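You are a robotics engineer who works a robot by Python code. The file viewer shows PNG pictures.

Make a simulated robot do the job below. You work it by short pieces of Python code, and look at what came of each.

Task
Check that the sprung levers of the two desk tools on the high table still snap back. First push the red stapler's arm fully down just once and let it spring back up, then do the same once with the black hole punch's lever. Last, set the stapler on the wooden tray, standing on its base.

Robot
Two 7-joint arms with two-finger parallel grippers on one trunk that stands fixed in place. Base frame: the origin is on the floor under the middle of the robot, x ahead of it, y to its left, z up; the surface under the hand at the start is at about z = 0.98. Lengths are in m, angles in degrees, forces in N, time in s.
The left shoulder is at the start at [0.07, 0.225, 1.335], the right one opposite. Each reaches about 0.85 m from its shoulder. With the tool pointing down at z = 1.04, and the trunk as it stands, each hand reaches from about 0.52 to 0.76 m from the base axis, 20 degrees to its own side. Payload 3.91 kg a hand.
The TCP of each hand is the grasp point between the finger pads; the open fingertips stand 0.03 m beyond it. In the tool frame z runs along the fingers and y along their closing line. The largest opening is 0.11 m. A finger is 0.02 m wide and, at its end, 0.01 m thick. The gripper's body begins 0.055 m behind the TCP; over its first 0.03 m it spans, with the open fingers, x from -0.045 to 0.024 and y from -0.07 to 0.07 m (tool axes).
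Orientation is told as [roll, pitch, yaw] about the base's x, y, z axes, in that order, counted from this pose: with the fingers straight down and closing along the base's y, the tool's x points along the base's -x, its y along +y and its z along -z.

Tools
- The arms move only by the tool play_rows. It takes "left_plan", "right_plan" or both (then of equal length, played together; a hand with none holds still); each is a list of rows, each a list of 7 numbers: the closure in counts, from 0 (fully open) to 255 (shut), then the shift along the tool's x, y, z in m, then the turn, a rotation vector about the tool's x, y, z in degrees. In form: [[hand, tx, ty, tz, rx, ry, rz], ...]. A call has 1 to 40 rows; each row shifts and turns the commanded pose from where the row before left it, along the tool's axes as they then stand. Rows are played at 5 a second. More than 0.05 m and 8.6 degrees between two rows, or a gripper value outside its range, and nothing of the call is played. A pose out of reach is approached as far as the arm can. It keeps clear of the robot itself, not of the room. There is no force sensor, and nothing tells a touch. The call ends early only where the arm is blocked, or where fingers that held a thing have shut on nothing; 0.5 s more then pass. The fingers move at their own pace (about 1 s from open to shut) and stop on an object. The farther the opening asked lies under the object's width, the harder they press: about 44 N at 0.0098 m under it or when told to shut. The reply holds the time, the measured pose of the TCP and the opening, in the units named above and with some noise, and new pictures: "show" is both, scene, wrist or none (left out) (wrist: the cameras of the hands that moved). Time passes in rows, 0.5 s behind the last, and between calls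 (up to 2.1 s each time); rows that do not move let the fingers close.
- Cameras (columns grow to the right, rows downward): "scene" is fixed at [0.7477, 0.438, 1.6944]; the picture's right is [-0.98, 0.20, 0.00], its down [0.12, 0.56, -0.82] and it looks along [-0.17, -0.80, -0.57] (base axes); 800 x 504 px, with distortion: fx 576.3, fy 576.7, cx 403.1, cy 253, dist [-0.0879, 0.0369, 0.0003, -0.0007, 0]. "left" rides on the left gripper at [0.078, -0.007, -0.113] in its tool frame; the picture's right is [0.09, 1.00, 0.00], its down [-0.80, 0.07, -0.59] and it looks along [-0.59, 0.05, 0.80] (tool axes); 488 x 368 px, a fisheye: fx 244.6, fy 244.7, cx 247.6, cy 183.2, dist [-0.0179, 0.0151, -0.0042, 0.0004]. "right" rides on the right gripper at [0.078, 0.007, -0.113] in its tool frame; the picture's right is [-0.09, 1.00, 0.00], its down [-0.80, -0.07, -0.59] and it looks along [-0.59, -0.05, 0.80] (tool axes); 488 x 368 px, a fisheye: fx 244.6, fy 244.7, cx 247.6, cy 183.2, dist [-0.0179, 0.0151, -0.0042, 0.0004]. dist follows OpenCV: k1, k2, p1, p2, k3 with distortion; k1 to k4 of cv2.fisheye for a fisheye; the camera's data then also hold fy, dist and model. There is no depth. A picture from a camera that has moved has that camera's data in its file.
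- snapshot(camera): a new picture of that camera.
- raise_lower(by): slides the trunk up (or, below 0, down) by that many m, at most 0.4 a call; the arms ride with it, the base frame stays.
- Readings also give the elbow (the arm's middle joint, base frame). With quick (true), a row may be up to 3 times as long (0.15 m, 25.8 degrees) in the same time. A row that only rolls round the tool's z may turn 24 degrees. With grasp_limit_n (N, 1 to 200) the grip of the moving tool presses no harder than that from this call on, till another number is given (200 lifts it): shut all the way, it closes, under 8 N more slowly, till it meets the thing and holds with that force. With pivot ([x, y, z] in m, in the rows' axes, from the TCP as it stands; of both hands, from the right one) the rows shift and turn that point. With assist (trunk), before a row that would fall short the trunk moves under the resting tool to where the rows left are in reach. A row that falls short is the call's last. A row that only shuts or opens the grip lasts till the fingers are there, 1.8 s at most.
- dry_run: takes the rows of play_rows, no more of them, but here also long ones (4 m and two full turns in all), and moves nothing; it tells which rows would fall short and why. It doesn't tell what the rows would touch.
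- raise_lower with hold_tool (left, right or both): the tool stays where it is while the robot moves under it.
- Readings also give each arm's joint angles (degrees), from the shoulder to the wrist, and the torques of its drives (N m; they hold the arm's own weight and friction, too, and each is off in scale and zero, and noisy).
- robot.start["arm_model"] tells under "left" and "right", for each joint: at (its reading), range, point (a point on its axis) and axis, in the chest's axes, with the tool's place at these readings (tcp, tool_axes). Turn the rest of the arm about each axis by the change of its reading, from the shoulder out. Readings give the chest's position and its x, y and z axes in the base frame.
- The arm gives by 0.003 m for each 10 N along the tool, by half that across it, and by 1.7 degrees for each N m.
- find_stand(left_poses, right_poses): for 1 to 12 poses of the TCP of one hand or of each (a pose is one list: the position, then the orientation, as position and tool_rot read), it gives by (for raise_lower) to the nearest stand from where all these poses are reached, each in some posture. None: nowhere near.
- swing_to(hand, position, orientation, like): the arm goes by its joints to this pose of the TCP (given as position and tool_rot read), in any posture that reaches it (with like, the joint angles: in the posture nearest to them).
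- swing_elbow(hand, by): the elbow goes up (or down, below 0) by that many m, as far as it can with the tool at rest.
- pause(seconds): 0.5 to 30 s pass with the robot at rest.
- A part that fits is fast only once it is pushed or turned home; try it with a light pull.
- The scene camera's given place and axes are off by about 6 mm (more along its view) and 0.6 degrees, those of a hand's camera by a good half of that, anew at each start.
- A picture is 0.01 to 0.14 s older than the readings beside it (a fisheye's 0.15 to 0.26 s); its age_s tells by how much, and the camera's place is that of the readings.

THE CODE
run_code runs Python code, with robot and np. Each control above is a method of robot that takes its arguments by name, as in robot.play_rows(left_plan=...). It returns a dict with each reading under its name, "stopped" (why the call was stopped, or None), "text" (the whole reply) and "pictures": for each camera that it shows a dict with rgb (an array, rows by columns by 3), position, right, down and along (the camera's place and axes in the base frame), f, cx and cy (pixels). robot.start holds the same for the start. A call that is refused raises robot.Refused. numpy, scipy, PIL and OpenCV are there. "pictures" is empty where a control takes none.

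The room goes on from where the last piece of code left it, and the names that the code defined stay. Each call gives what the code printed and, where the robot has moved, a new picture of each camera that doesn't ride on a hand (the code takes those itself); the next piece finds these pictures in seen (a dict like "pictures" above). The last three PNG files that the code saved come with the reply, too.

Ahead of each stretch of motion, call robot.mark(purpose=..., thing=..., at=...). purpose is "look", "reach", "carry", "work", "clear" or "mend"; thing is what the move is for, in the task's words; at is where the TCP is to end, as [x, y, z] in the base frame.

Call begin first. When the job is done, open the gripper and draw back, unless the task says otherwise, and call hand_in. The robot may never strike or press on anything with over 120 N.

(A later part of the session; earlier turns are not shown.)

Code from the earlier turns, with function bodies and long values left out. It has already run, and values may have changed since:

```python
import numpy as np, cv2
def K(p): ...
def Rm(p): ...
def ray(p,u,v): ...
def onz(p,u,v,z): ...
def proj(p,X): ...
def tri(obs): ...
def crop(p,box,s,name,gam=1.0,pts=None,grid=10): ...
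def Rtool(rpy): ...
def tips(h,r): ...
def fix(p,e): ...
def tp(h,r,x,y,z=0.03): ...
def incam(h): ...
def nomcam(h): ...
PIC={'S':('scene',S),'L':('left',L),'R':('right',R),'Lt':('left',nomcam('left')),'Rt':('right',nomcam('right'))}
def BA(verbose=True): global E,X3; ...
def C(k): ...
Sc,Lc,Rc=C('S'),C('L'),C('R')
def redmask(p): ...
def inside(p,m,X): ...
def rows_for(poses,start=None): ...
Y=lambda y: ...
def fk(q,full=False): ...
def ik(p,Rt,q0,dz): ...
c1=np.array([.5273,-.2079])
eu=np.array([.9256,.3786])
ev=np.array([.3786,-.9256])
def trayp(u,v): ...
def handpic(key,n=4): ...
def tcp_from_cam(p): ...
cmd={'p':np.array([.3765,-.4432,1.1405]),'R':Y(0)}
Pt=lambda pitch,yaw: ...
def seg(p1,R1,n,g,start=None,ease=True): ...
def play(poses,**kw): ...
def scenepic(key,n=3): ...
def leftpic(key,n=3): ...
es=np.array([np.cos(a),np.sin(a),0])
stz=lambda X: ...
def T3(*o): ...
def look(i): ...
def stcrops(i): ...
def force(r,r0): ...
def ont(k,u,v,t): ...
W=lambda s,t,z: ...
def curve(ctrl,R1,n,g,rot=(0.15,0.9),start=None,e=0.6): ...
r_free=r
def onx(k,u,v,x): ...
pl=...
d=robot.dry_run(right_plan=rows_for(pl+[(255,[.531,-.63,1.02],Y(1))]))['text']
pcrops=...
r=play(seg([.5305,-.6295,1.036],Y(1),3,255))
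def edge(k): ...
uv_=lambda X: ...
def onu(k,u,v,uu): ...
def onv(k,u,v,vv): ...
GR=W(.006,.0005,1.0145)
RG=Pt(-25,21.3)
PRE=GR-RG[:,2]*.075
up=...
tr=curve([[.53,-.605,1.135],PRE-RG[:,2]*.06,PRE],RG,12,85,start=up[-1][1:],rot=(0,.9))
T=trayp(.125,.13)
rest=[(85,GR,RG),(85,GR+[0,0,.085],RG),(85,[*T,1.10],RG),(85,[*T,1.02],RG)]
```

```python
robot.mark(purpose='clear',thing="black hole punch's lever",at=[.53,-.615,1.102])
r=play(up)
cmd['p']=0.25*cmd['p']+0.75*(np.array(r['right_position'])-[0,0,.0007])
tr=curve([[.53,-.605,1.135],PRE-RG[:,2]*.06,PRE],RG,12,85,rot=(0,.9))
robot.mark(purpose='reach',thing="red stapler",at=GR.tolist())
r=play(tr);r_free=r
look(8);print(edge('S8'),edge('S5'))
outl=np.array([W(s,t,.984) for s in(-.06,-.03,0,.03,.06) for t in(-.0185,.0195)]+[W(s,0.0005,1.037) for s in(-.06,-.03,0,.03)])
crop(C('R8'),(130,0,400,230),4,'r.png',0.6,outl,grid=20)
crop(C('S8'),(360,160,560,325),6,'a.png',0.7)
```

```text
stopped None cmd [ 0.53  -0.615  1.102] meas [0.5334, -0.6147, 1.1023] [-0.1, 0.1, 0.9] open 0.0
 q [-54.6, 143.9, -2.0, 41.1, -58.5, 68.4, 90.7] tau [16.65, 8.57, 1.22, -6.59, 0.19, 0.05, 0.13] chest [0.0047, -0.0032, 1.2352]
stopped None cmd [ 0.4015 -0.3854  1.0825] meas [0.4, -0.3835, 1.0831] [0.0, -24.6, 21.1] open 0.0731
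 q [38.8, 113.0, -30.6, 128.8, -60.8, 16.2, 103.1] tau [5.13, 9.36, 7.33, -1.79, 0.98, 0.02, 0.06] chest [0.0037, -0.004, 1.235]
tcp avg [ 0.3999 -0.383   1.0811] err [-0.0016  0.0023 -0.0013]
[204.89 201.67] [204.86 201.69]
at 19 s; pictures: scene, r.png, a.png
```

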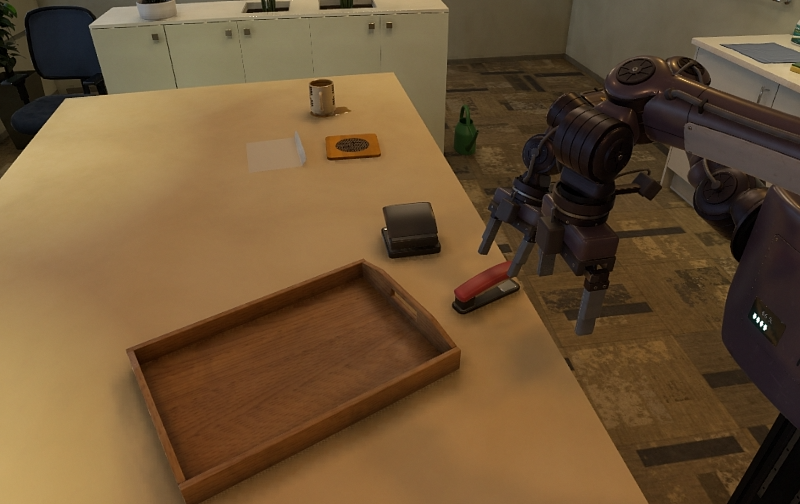

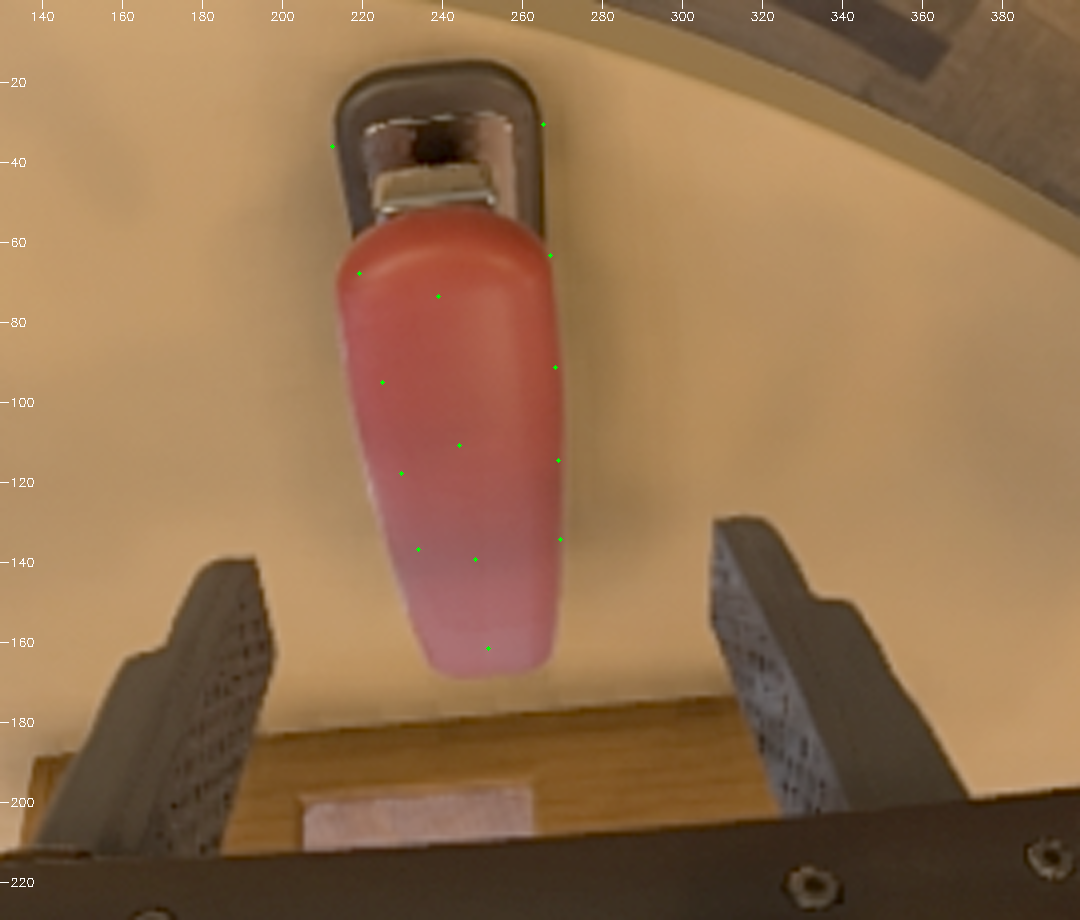

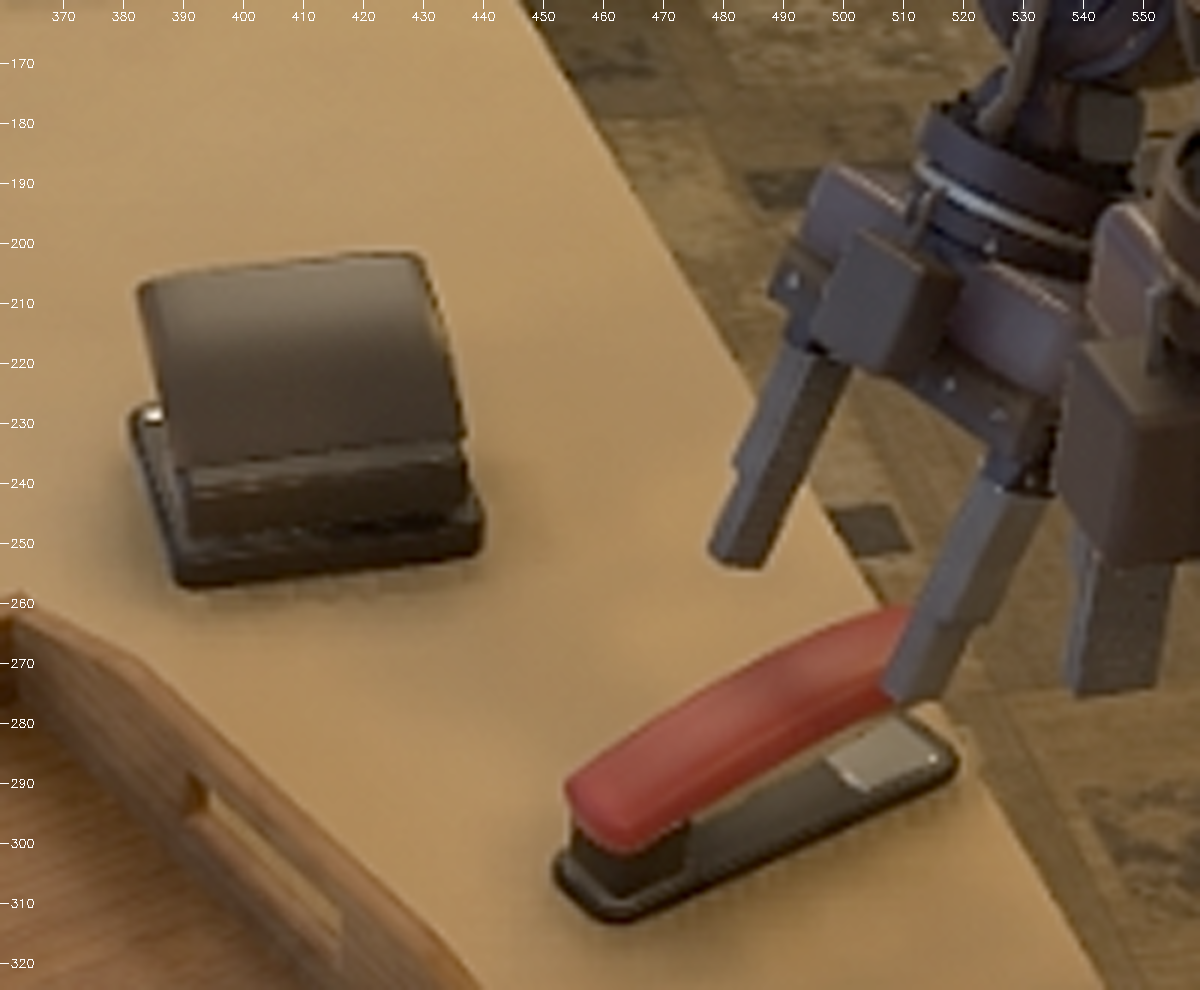

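```python
for uv,z in(((215.3,80),1.028),((268.3,77),1.028),((228.5,140),1.024),((269.7,137),1.024),((234.3,160),1.018),((268,158),1.018),((213.3,34),.985),((264.5,30),.985)): print(stz(onz(C('R8'),*uv,z)))
cmd['p']=np.array([.4000,-.3833,1.0817])
GR=W(.006,0.0,1.0145)
dn=seg(GR,RG,6,85)
cl=[(255,GR,RG)]
car=curve([GR+[0,0,.1],[*trayp(.11,.135),1.125],[*T,1.055]],Pt(-25,22),16,255,start=(GR,RG))
d=robot.dry_run(right_plan=rows_for(dn+car+[(255,[*T,1.02],Pt(-25,22))]))['text'];print(d)
if 'every row' in d:
    robot.mark(purpose='reach',thing="red stapler",at=GR.tolist())
    r=play(dn+cl,grasp_limit_n=35)
    look(9)
    crop(C('R9'),(130,0,400,230),4,'r.png',0.6,outl,grid=20)
    crop(C('S9'),(430,205,560,335),8,'a.png',0.7)
    crop(C('L9'),(0,10,140,150),7,'l.png',0.7)
```

```text
[-0.0506 -0.0151  1.028 ]
[-0.0491  0.0172  1.028 ]
[ 0.0149 -0.0168  1.024 ]
[0.0152 0.0171 1.024 ]
[ 0.0539 -0.0172  1.018 ]
[0.0547 0.0154 1.018 ]
[-0.062  -0.0175  0.985 ]
[-0.061   0.0189  0.985 ]
every row is in reach
stopped None cmd [ 0.4312 -0.3743  1.0145] meas [0.431, -0.3737, 1.0138] [0.1, -25.4, 21.1] open 0.037
 q [30.1, 101.8, -32.0, 123.9, -57.9, 3.8, 99.6] tau [6.8, 10.23, 7.42, -0.01, 0.73, 0.1, 0.07] chest [0.0037, -0.0043, 1.235]
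tcp avg [ 0.4318 -0.3762  1.0137] err [ 0.0006 -0.0019 -0.0008]
at 22 s; pictures: scene, r.png, a.png, l.png
```

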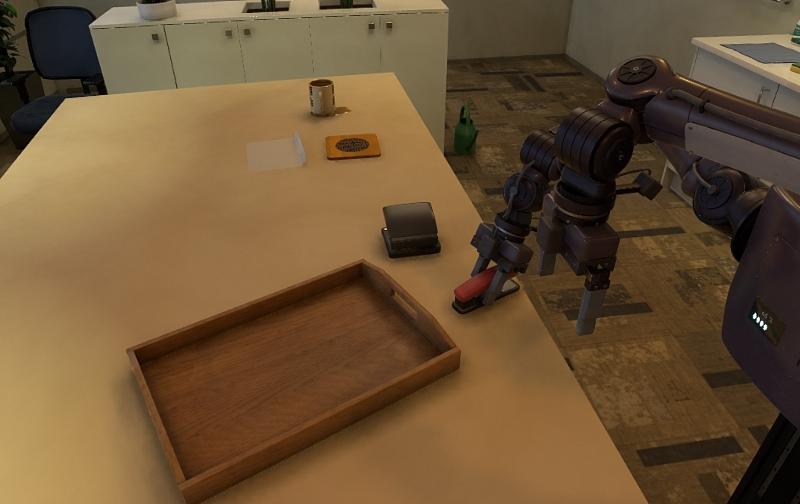

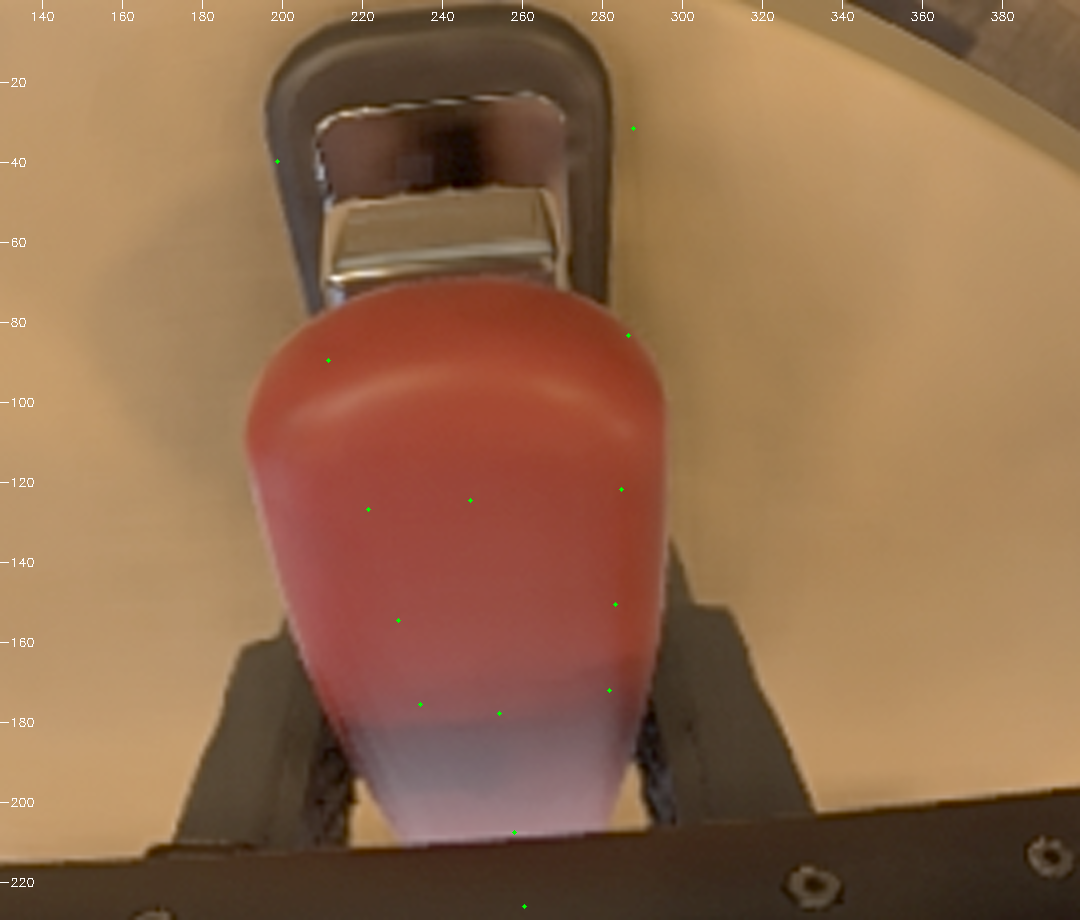

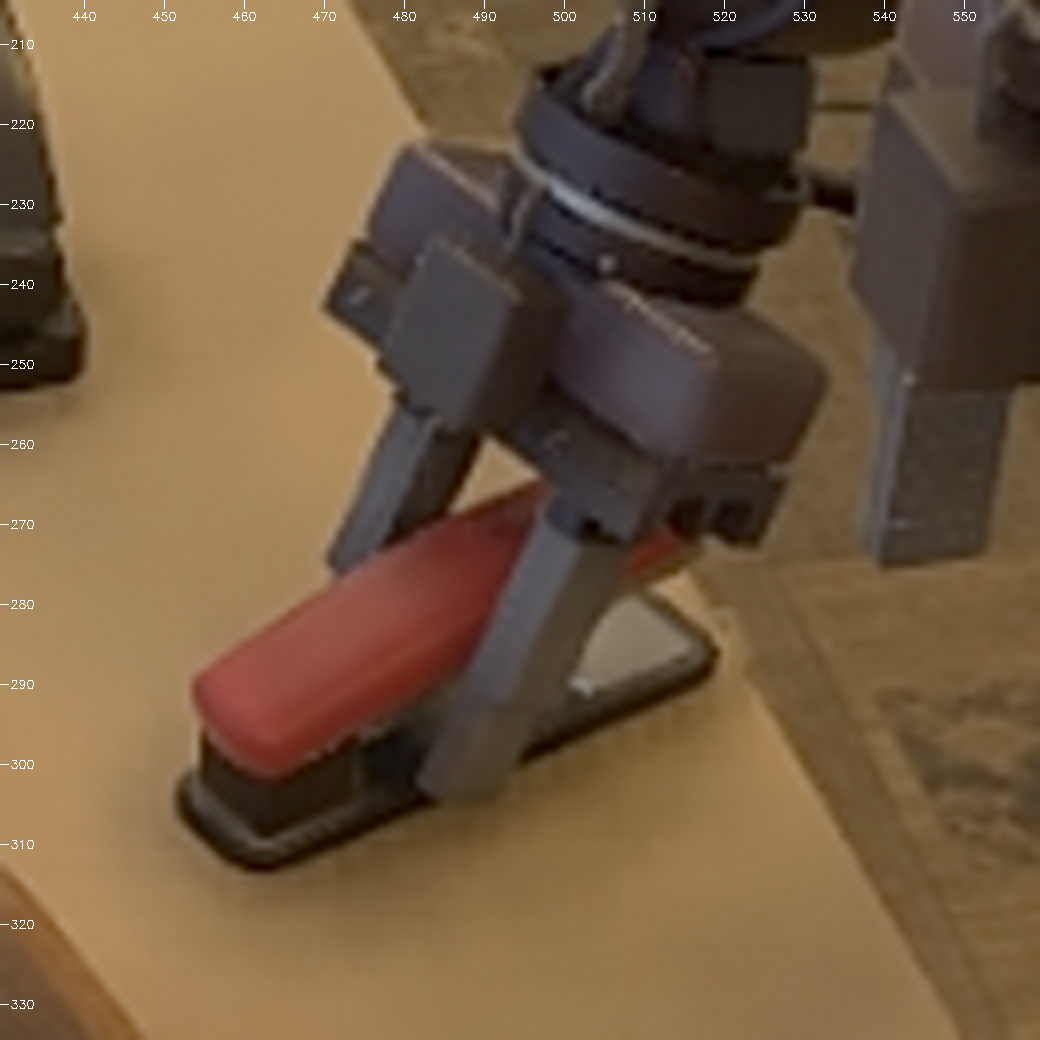

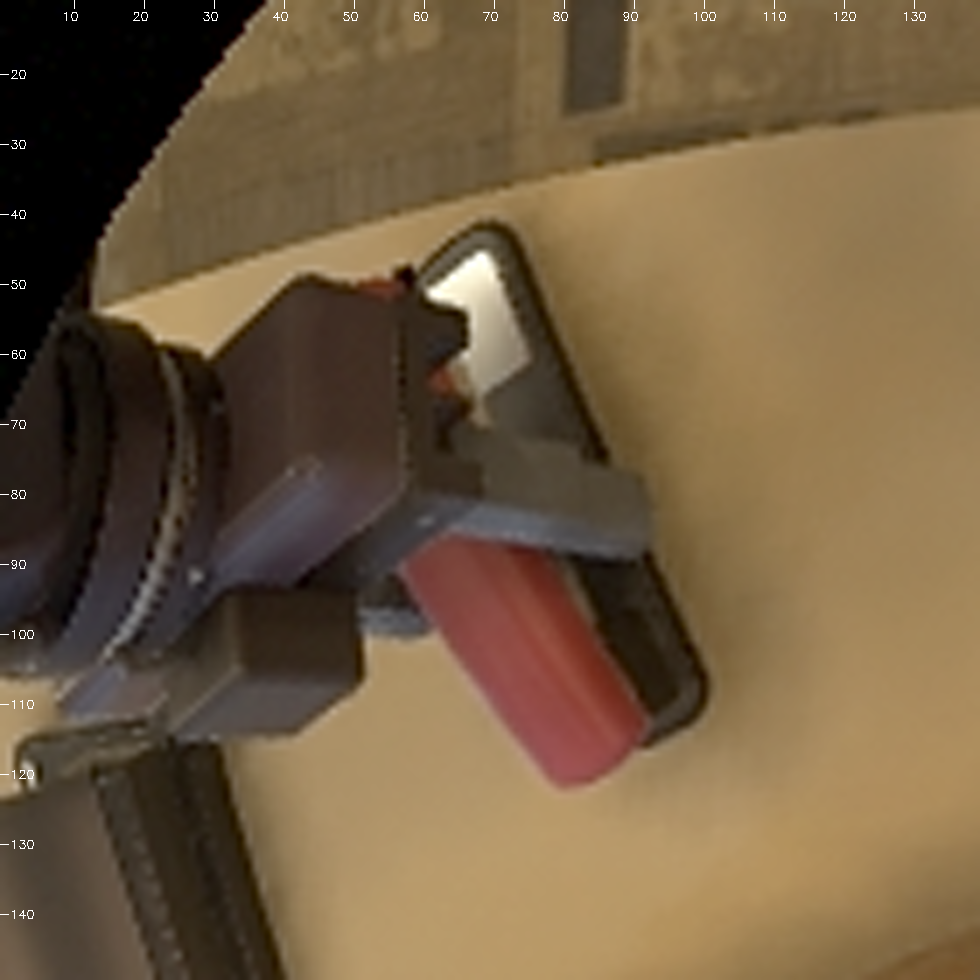

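```python
T=trayp(.130,.135);RP=Pt(-25,22)
car=curve([GR+[0,0,.055],GR+es*.025+[0,0,.10],[*trayp(.115,.135),1.118],[*T,1.095],[*T,1.05]],RP,18,255,e=.8)
for p in car: print(uv_(p[1]))
d=robot.dry_run(right_plan=rows_for(car+[(255,[*T,1.018],RP)]))['text'];print(d)
if 'every row' in d:
    robot.mark(purpose='carry',thing="red stapler",at=[*map(float,T),1.022])
    r=play(car)
    look(10)
    crop(C('R10'),(0,0,488,230),3,'r.png',0.6,grid=20)
    crop(C('S10'),(240,220,480,400),5,'a.png',0.7)
    crop(C('L10'),(30,90,250,230),5,'l.png',0.7)
```

```text
[-0.1519  0.1177  1.0219]
[-0.1515  0.1177  1.0346]
[-0.1501  0.1177  1.052 ]
[-0.1465  0.1177  1.0731]
[-0.1367  0.1179  1.0956]
[-0.1119  0.1194  1.1067]
[-0.083   0.1212  1.1118]
[-0.0524  0.1233  1.1146]
[-0.021   0.1255  1.1159]
[0.0103 0.1277 1.1164]
[0.041  0.1298 1.1164]
[0.0704 0.1318 1.1156]
[0.0977 0.1336 1.1137]
[0.1215 0.135  1.1076]
[0.128  0.135  1.0875]
[0.1296 0.135  1.0701]
[0.13   0.135  1.0574]
[0.13  0.135 1.05 ]
every row is in reach
stopped None cmd [ 0.6987 -0.2836  1.05  ] meas [0.6996, -0.2856, 1.0539] [0.0, -25.0, 22.1] open 0.0369
 q [-63.3, 145.5, 48.9, 66.6, -47.8, 24.1, 108.7] tau [21.3, 3.44, 7.63, -4.54, 1.05, -0.1, 0.1] chest [0.0056, -0.0015, 1.2347]
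tcp avg [ 0.7001 -0.2846  1.0523] err [ 0.0014 -0.0009  0.0023]
at 26 s; pictures: scene, r.png, a.png, l.png
```

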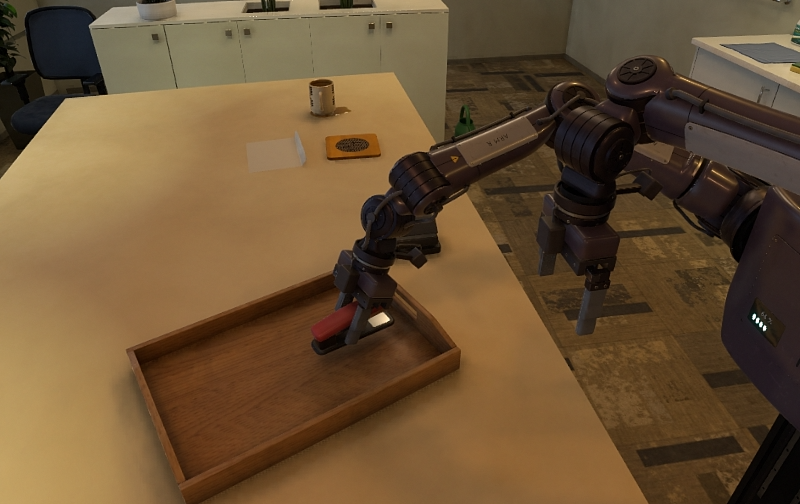

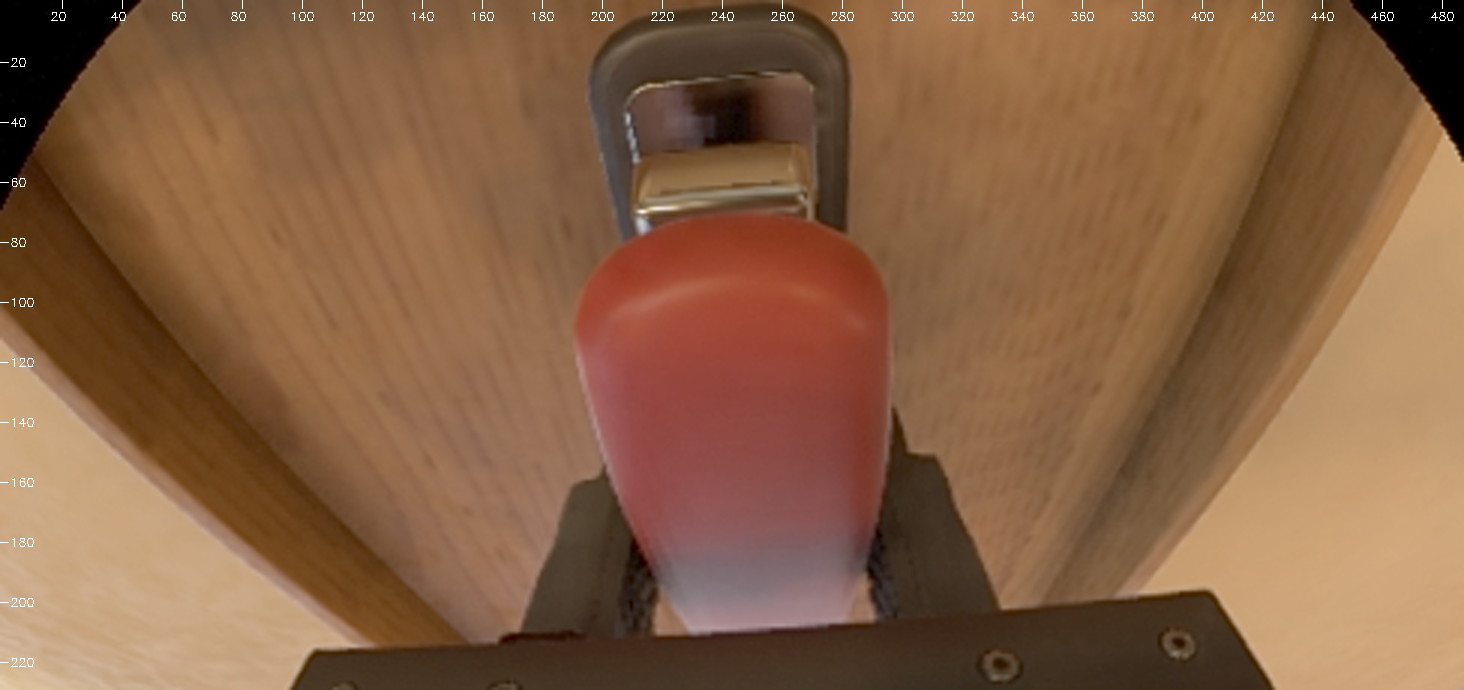

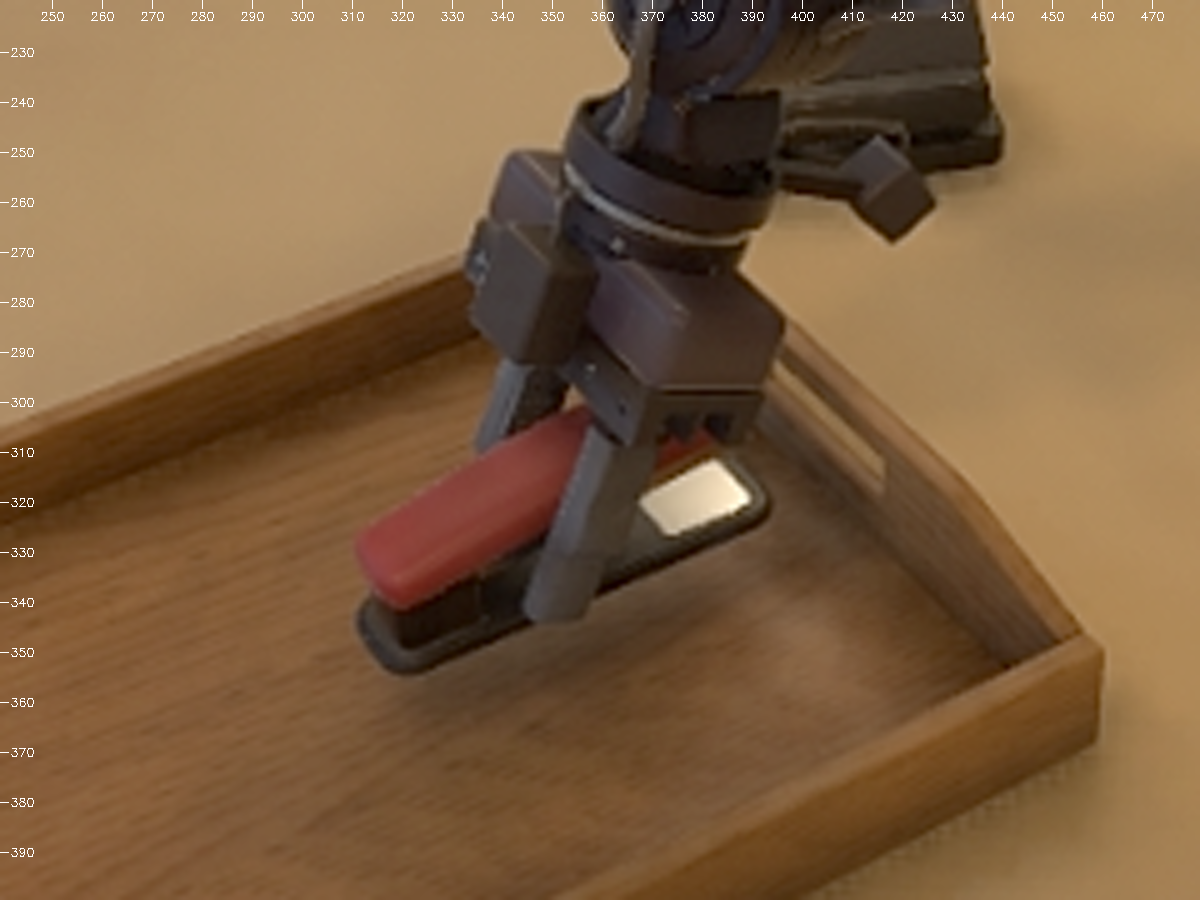

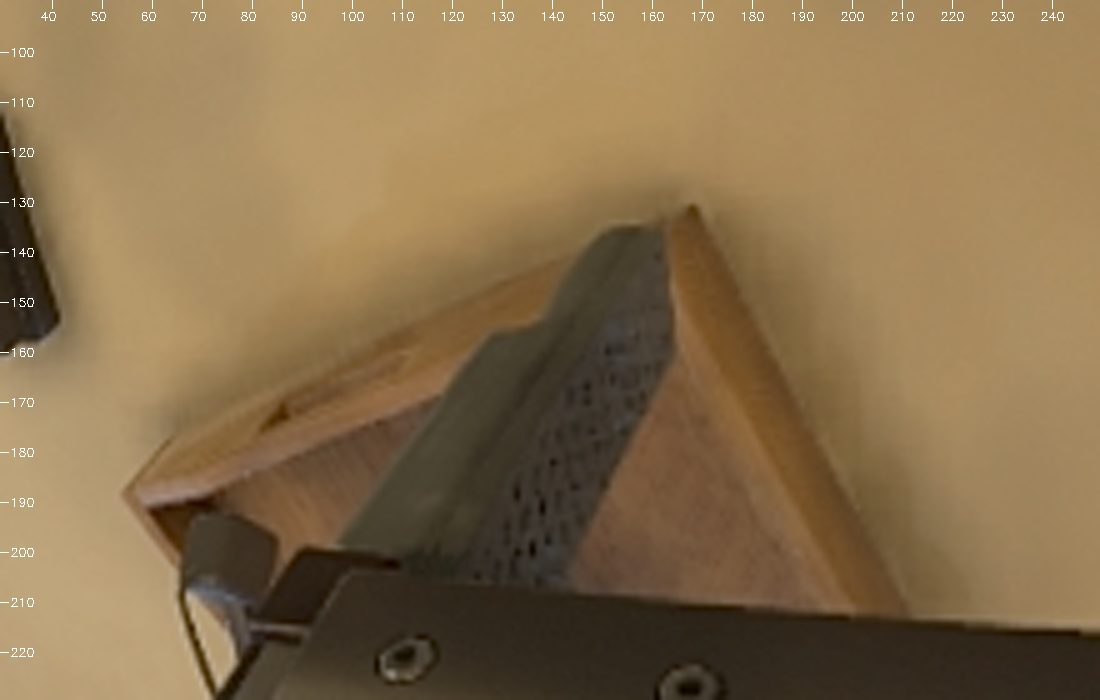

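```python
for uv in((13,53),(60,116),(100,163),(153,211)): print('L floor',onv('R10',*uv,.294))
for uv in((438,10),(403,88),(350,197)): print('R floor',onv('R10',*uv,.012))
for uv in((0,101),(60,160),(0,113),(116,213),(478,46),(420,136),(377,195)): print('rim',uv_(onz(C('R10'),*uv,1.023)))
pts=np.array([[*trayp(u,v),z] for u in np.arange(.05,.4,.03) for v in(.012,.294) for z in(.988,1.023)])
crop(C('R10'),(0,0,488,230),3,'r.png',0.6,pts,grid=20)
```

```text
L floor [0.042  0.294  0.9892]
L floor [0.1132 0.294  0.9912]
L floor [0.1845 0.294  0.9944]
L floor [0.3214 0.294  0.9923]
R floor [0.0551 0.012  0.9888]
R floor [0.1288 0.012  0.9848]
R floor [0.3146 0.012  0.9943]
rim [0.058 0.295 1.023]
rim [0.1332 0.2946 1.023 ]
rim [0.0665 0.3067 1.023 ]
rim [0.2501 0.3082 1.023 ]
rim [0.0578 0.0035 1.023 ]
rim [0.1429 0.0074 1.023 ]
rim [0.2483 0.005  1.023 ]
at 26 s; pictures: r.png
```

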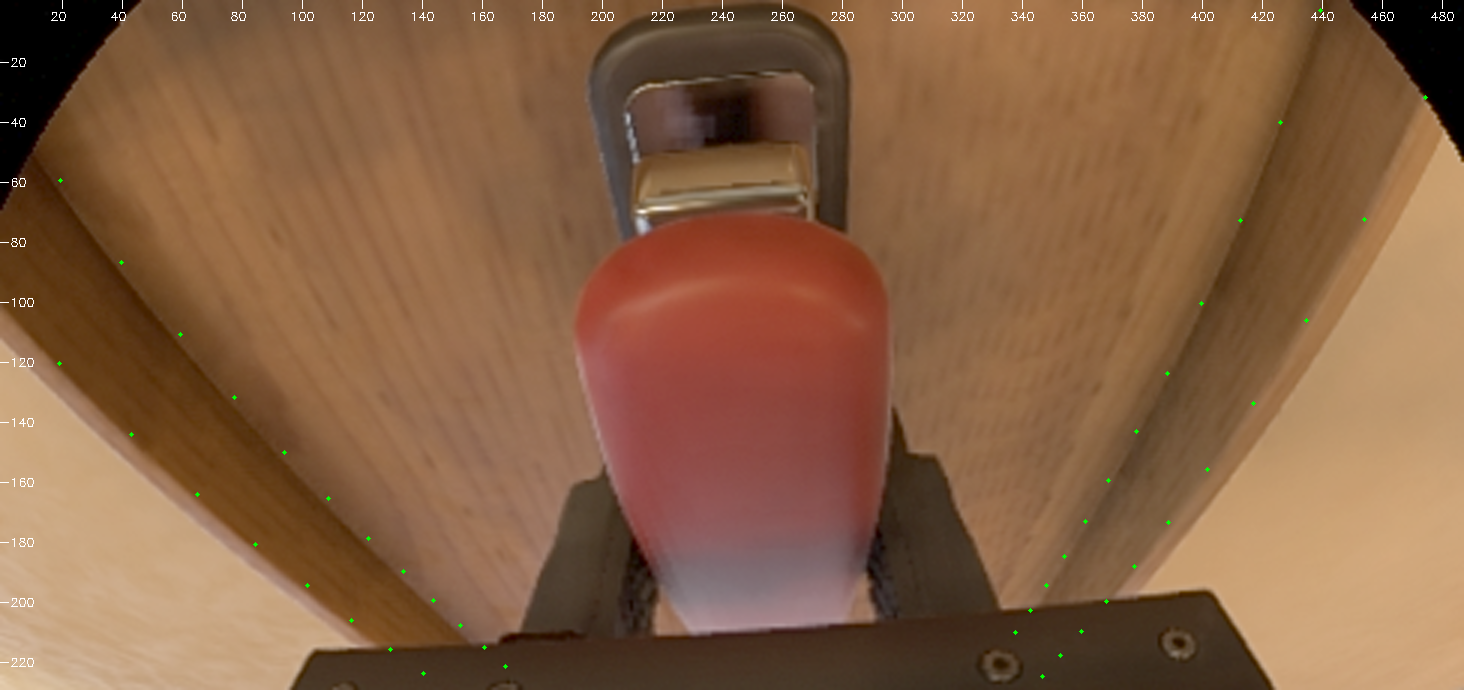

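```python
r_free=r
r=play(seg([*T,1.018],RP,6,255));print(force(r,r_free))
look(11)
crop(C('R11'),(0,0,488,230),3,'r.png',0.6,grid=20)
crop(C('S11'),(280,240,440,400),7,'a.png',0.7)
```

```text
stopped None cmd [ 0.6987 -0.2836  1.018 ] meas [0.6994, -0.2832, 1.0242] [0.1, -25.4, 21.9] open 0.0369
 q [-65.4, 145.8, 46.2, 67.2, -42.9, 23.1, 110.8] tau [16.82, 3.76, 5.91, -2.69, 0.63, 0.1, -0.01] chest [0.0046, -0.0016, 1.2358]
[ 0.9356  1.0726 -7.3541]
tcp avg [ 0.7007 -0.2844  1.0233] err [ 0.0019 -0.0008  0.0053]
at 28 s; pictures: scene, r.png, a.png
```

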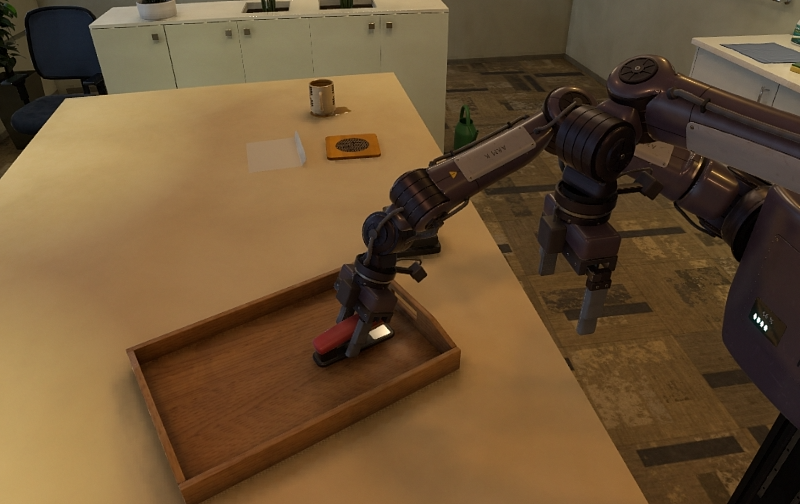

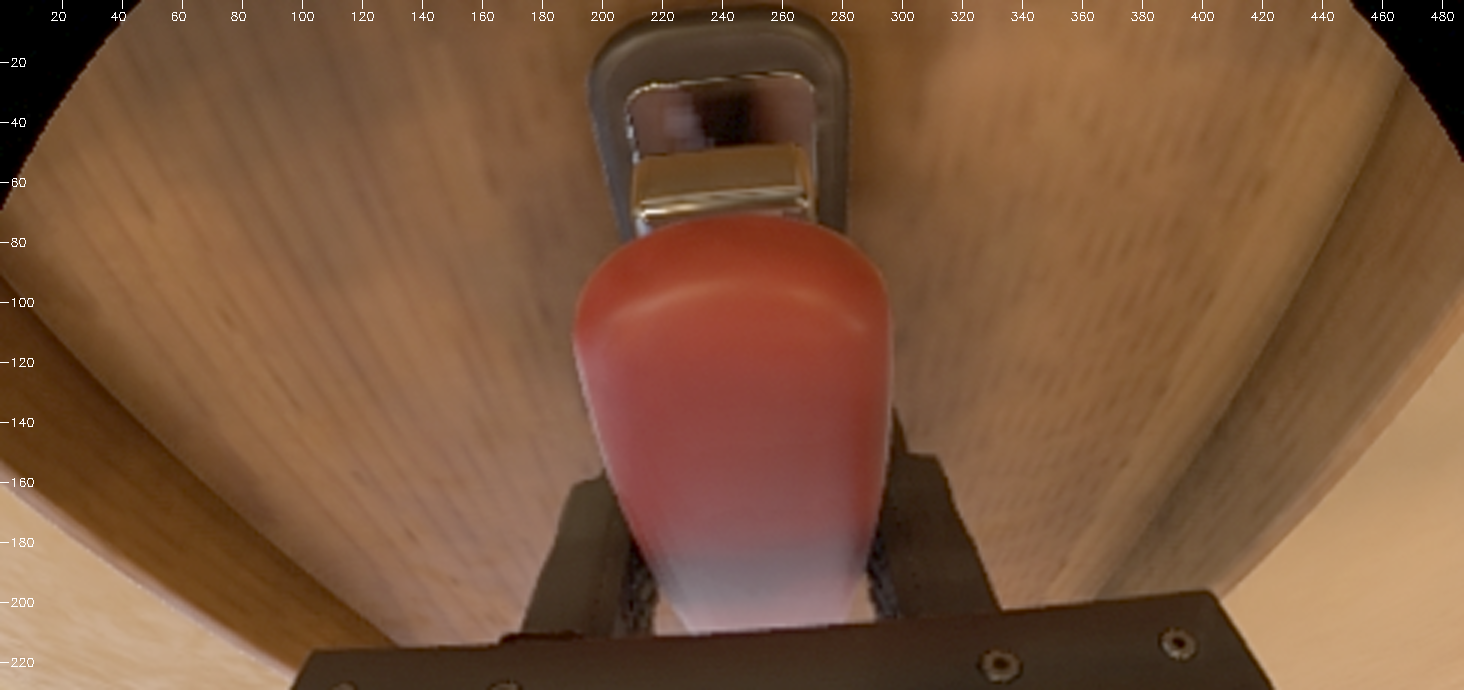

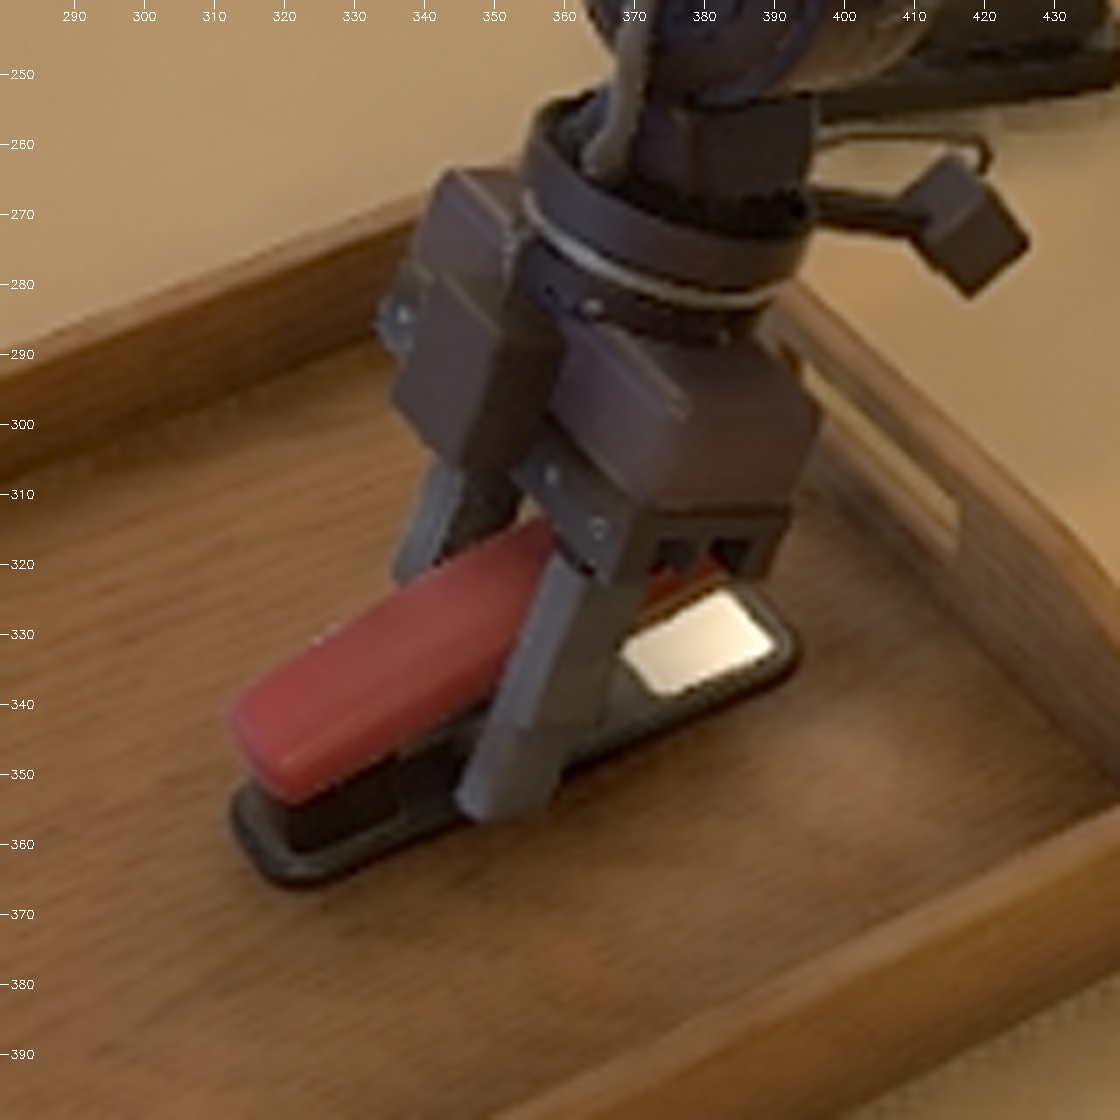

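```python
p1=cmd['p']+[0,0,.003];END=p1-RP[:,2]*.17
pl=[(255,p1,RP),(70,p1,RP)]+seg(END,RP,8,70,start=(p1,RP))
pl=pl[:5]+[(0,p,Rr) for _,p,Rr in pl[5:]]
d=robot.dry_run(right_plan=rows_for(pl))['text'];print(d)
if 'every row' in d:
    robot.mark(purpose='clear',thing="red stapler",at=END.tolist())
    r=play(pl)
    look(12)
    crop(C('R12'),(0,0,488,230),3,'r.png',0.7,grid=20)
    crop(C('S12'),(280,180,480,400),5,'a.png',0.7,np.array([X3[k] for k in('tray c1 top','tray c2 top','punch lever far tip','punch lever near tip','punch base near','punch base far')]))
```

```text
every row is in reach
stopped None cmd [ 0.6321 -0.3106  1.1751] meas [0.6332, -0.3128, 1.1783] [-0.3, -24.9, 22.1] open 0.11
 q [-41.4, 138.3, 44.2, 78.9, -59.4, 30.5, 107.3] tau [16.2, 6.24, 7.06, -4.57, 0.91, -0.07, 0.08] chest [0.0054, -0.0024, 1.2358]
tcp avg [ 0.6331 -0.3131  1.1775] err [ 0.001  -0.0025  0.0025]
at 31 s; pictures: scene, r.png, a.png
```

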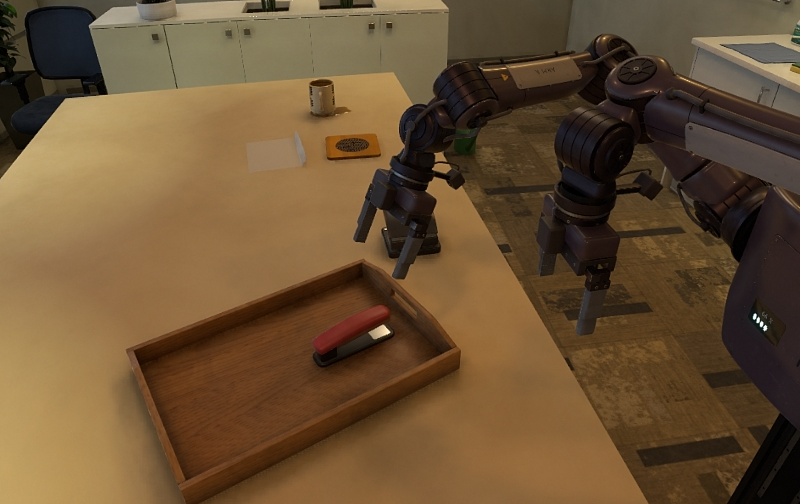

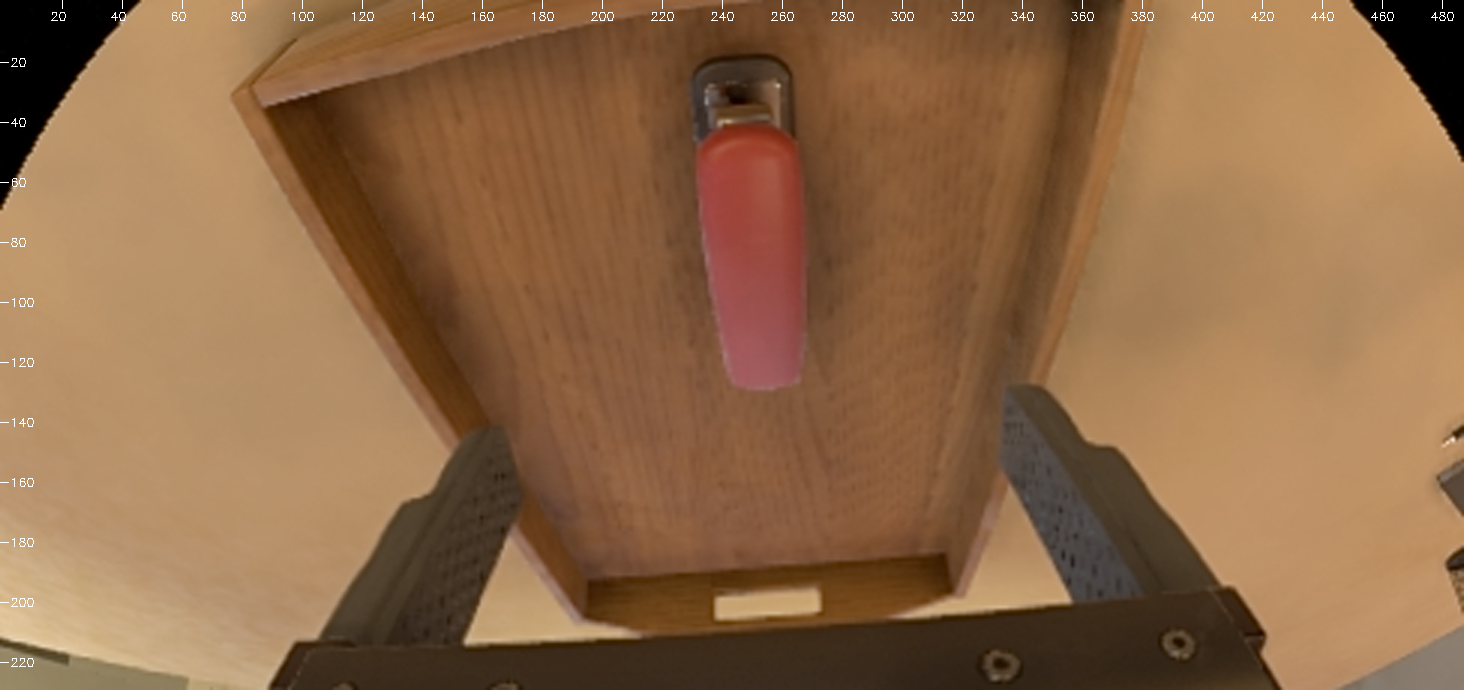

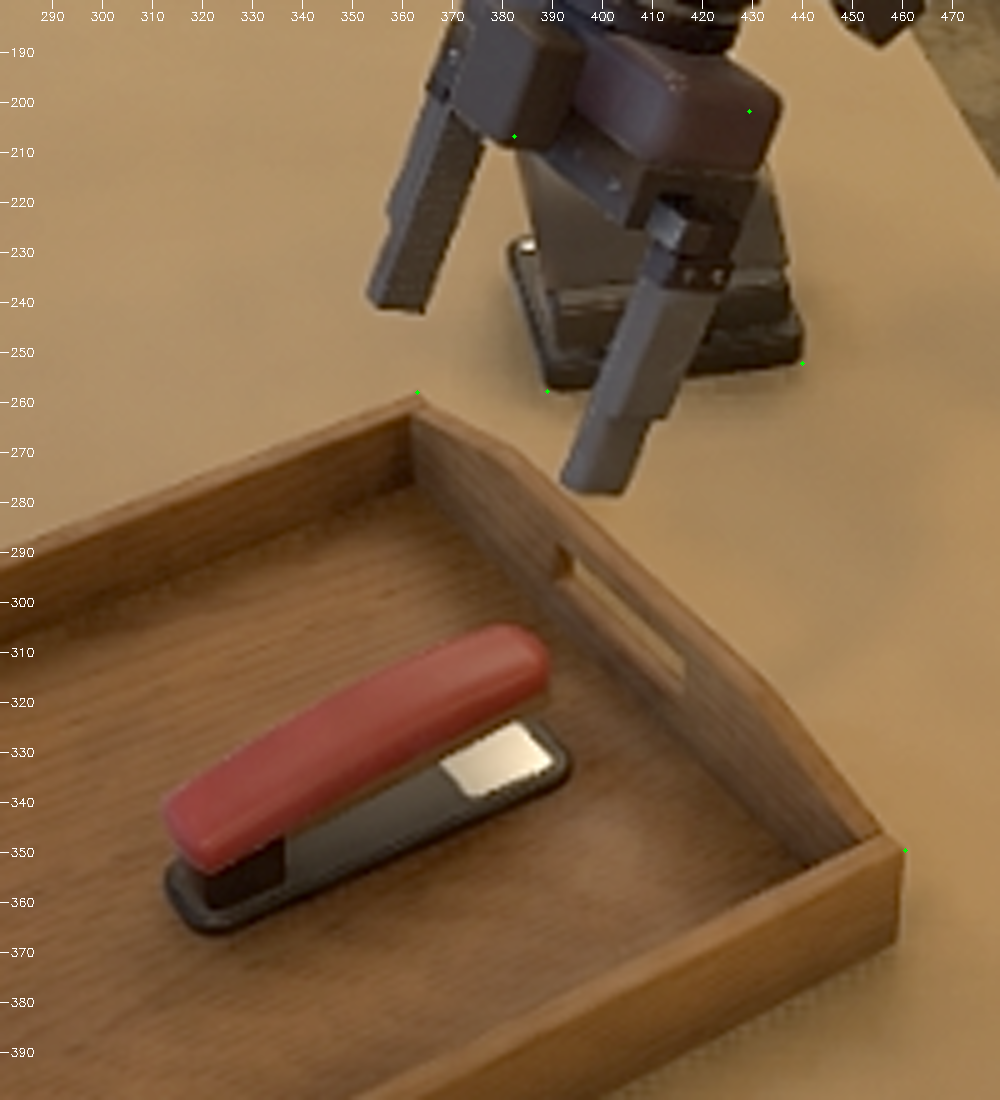

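Request:
hand_in()

```text
Handed in.
```

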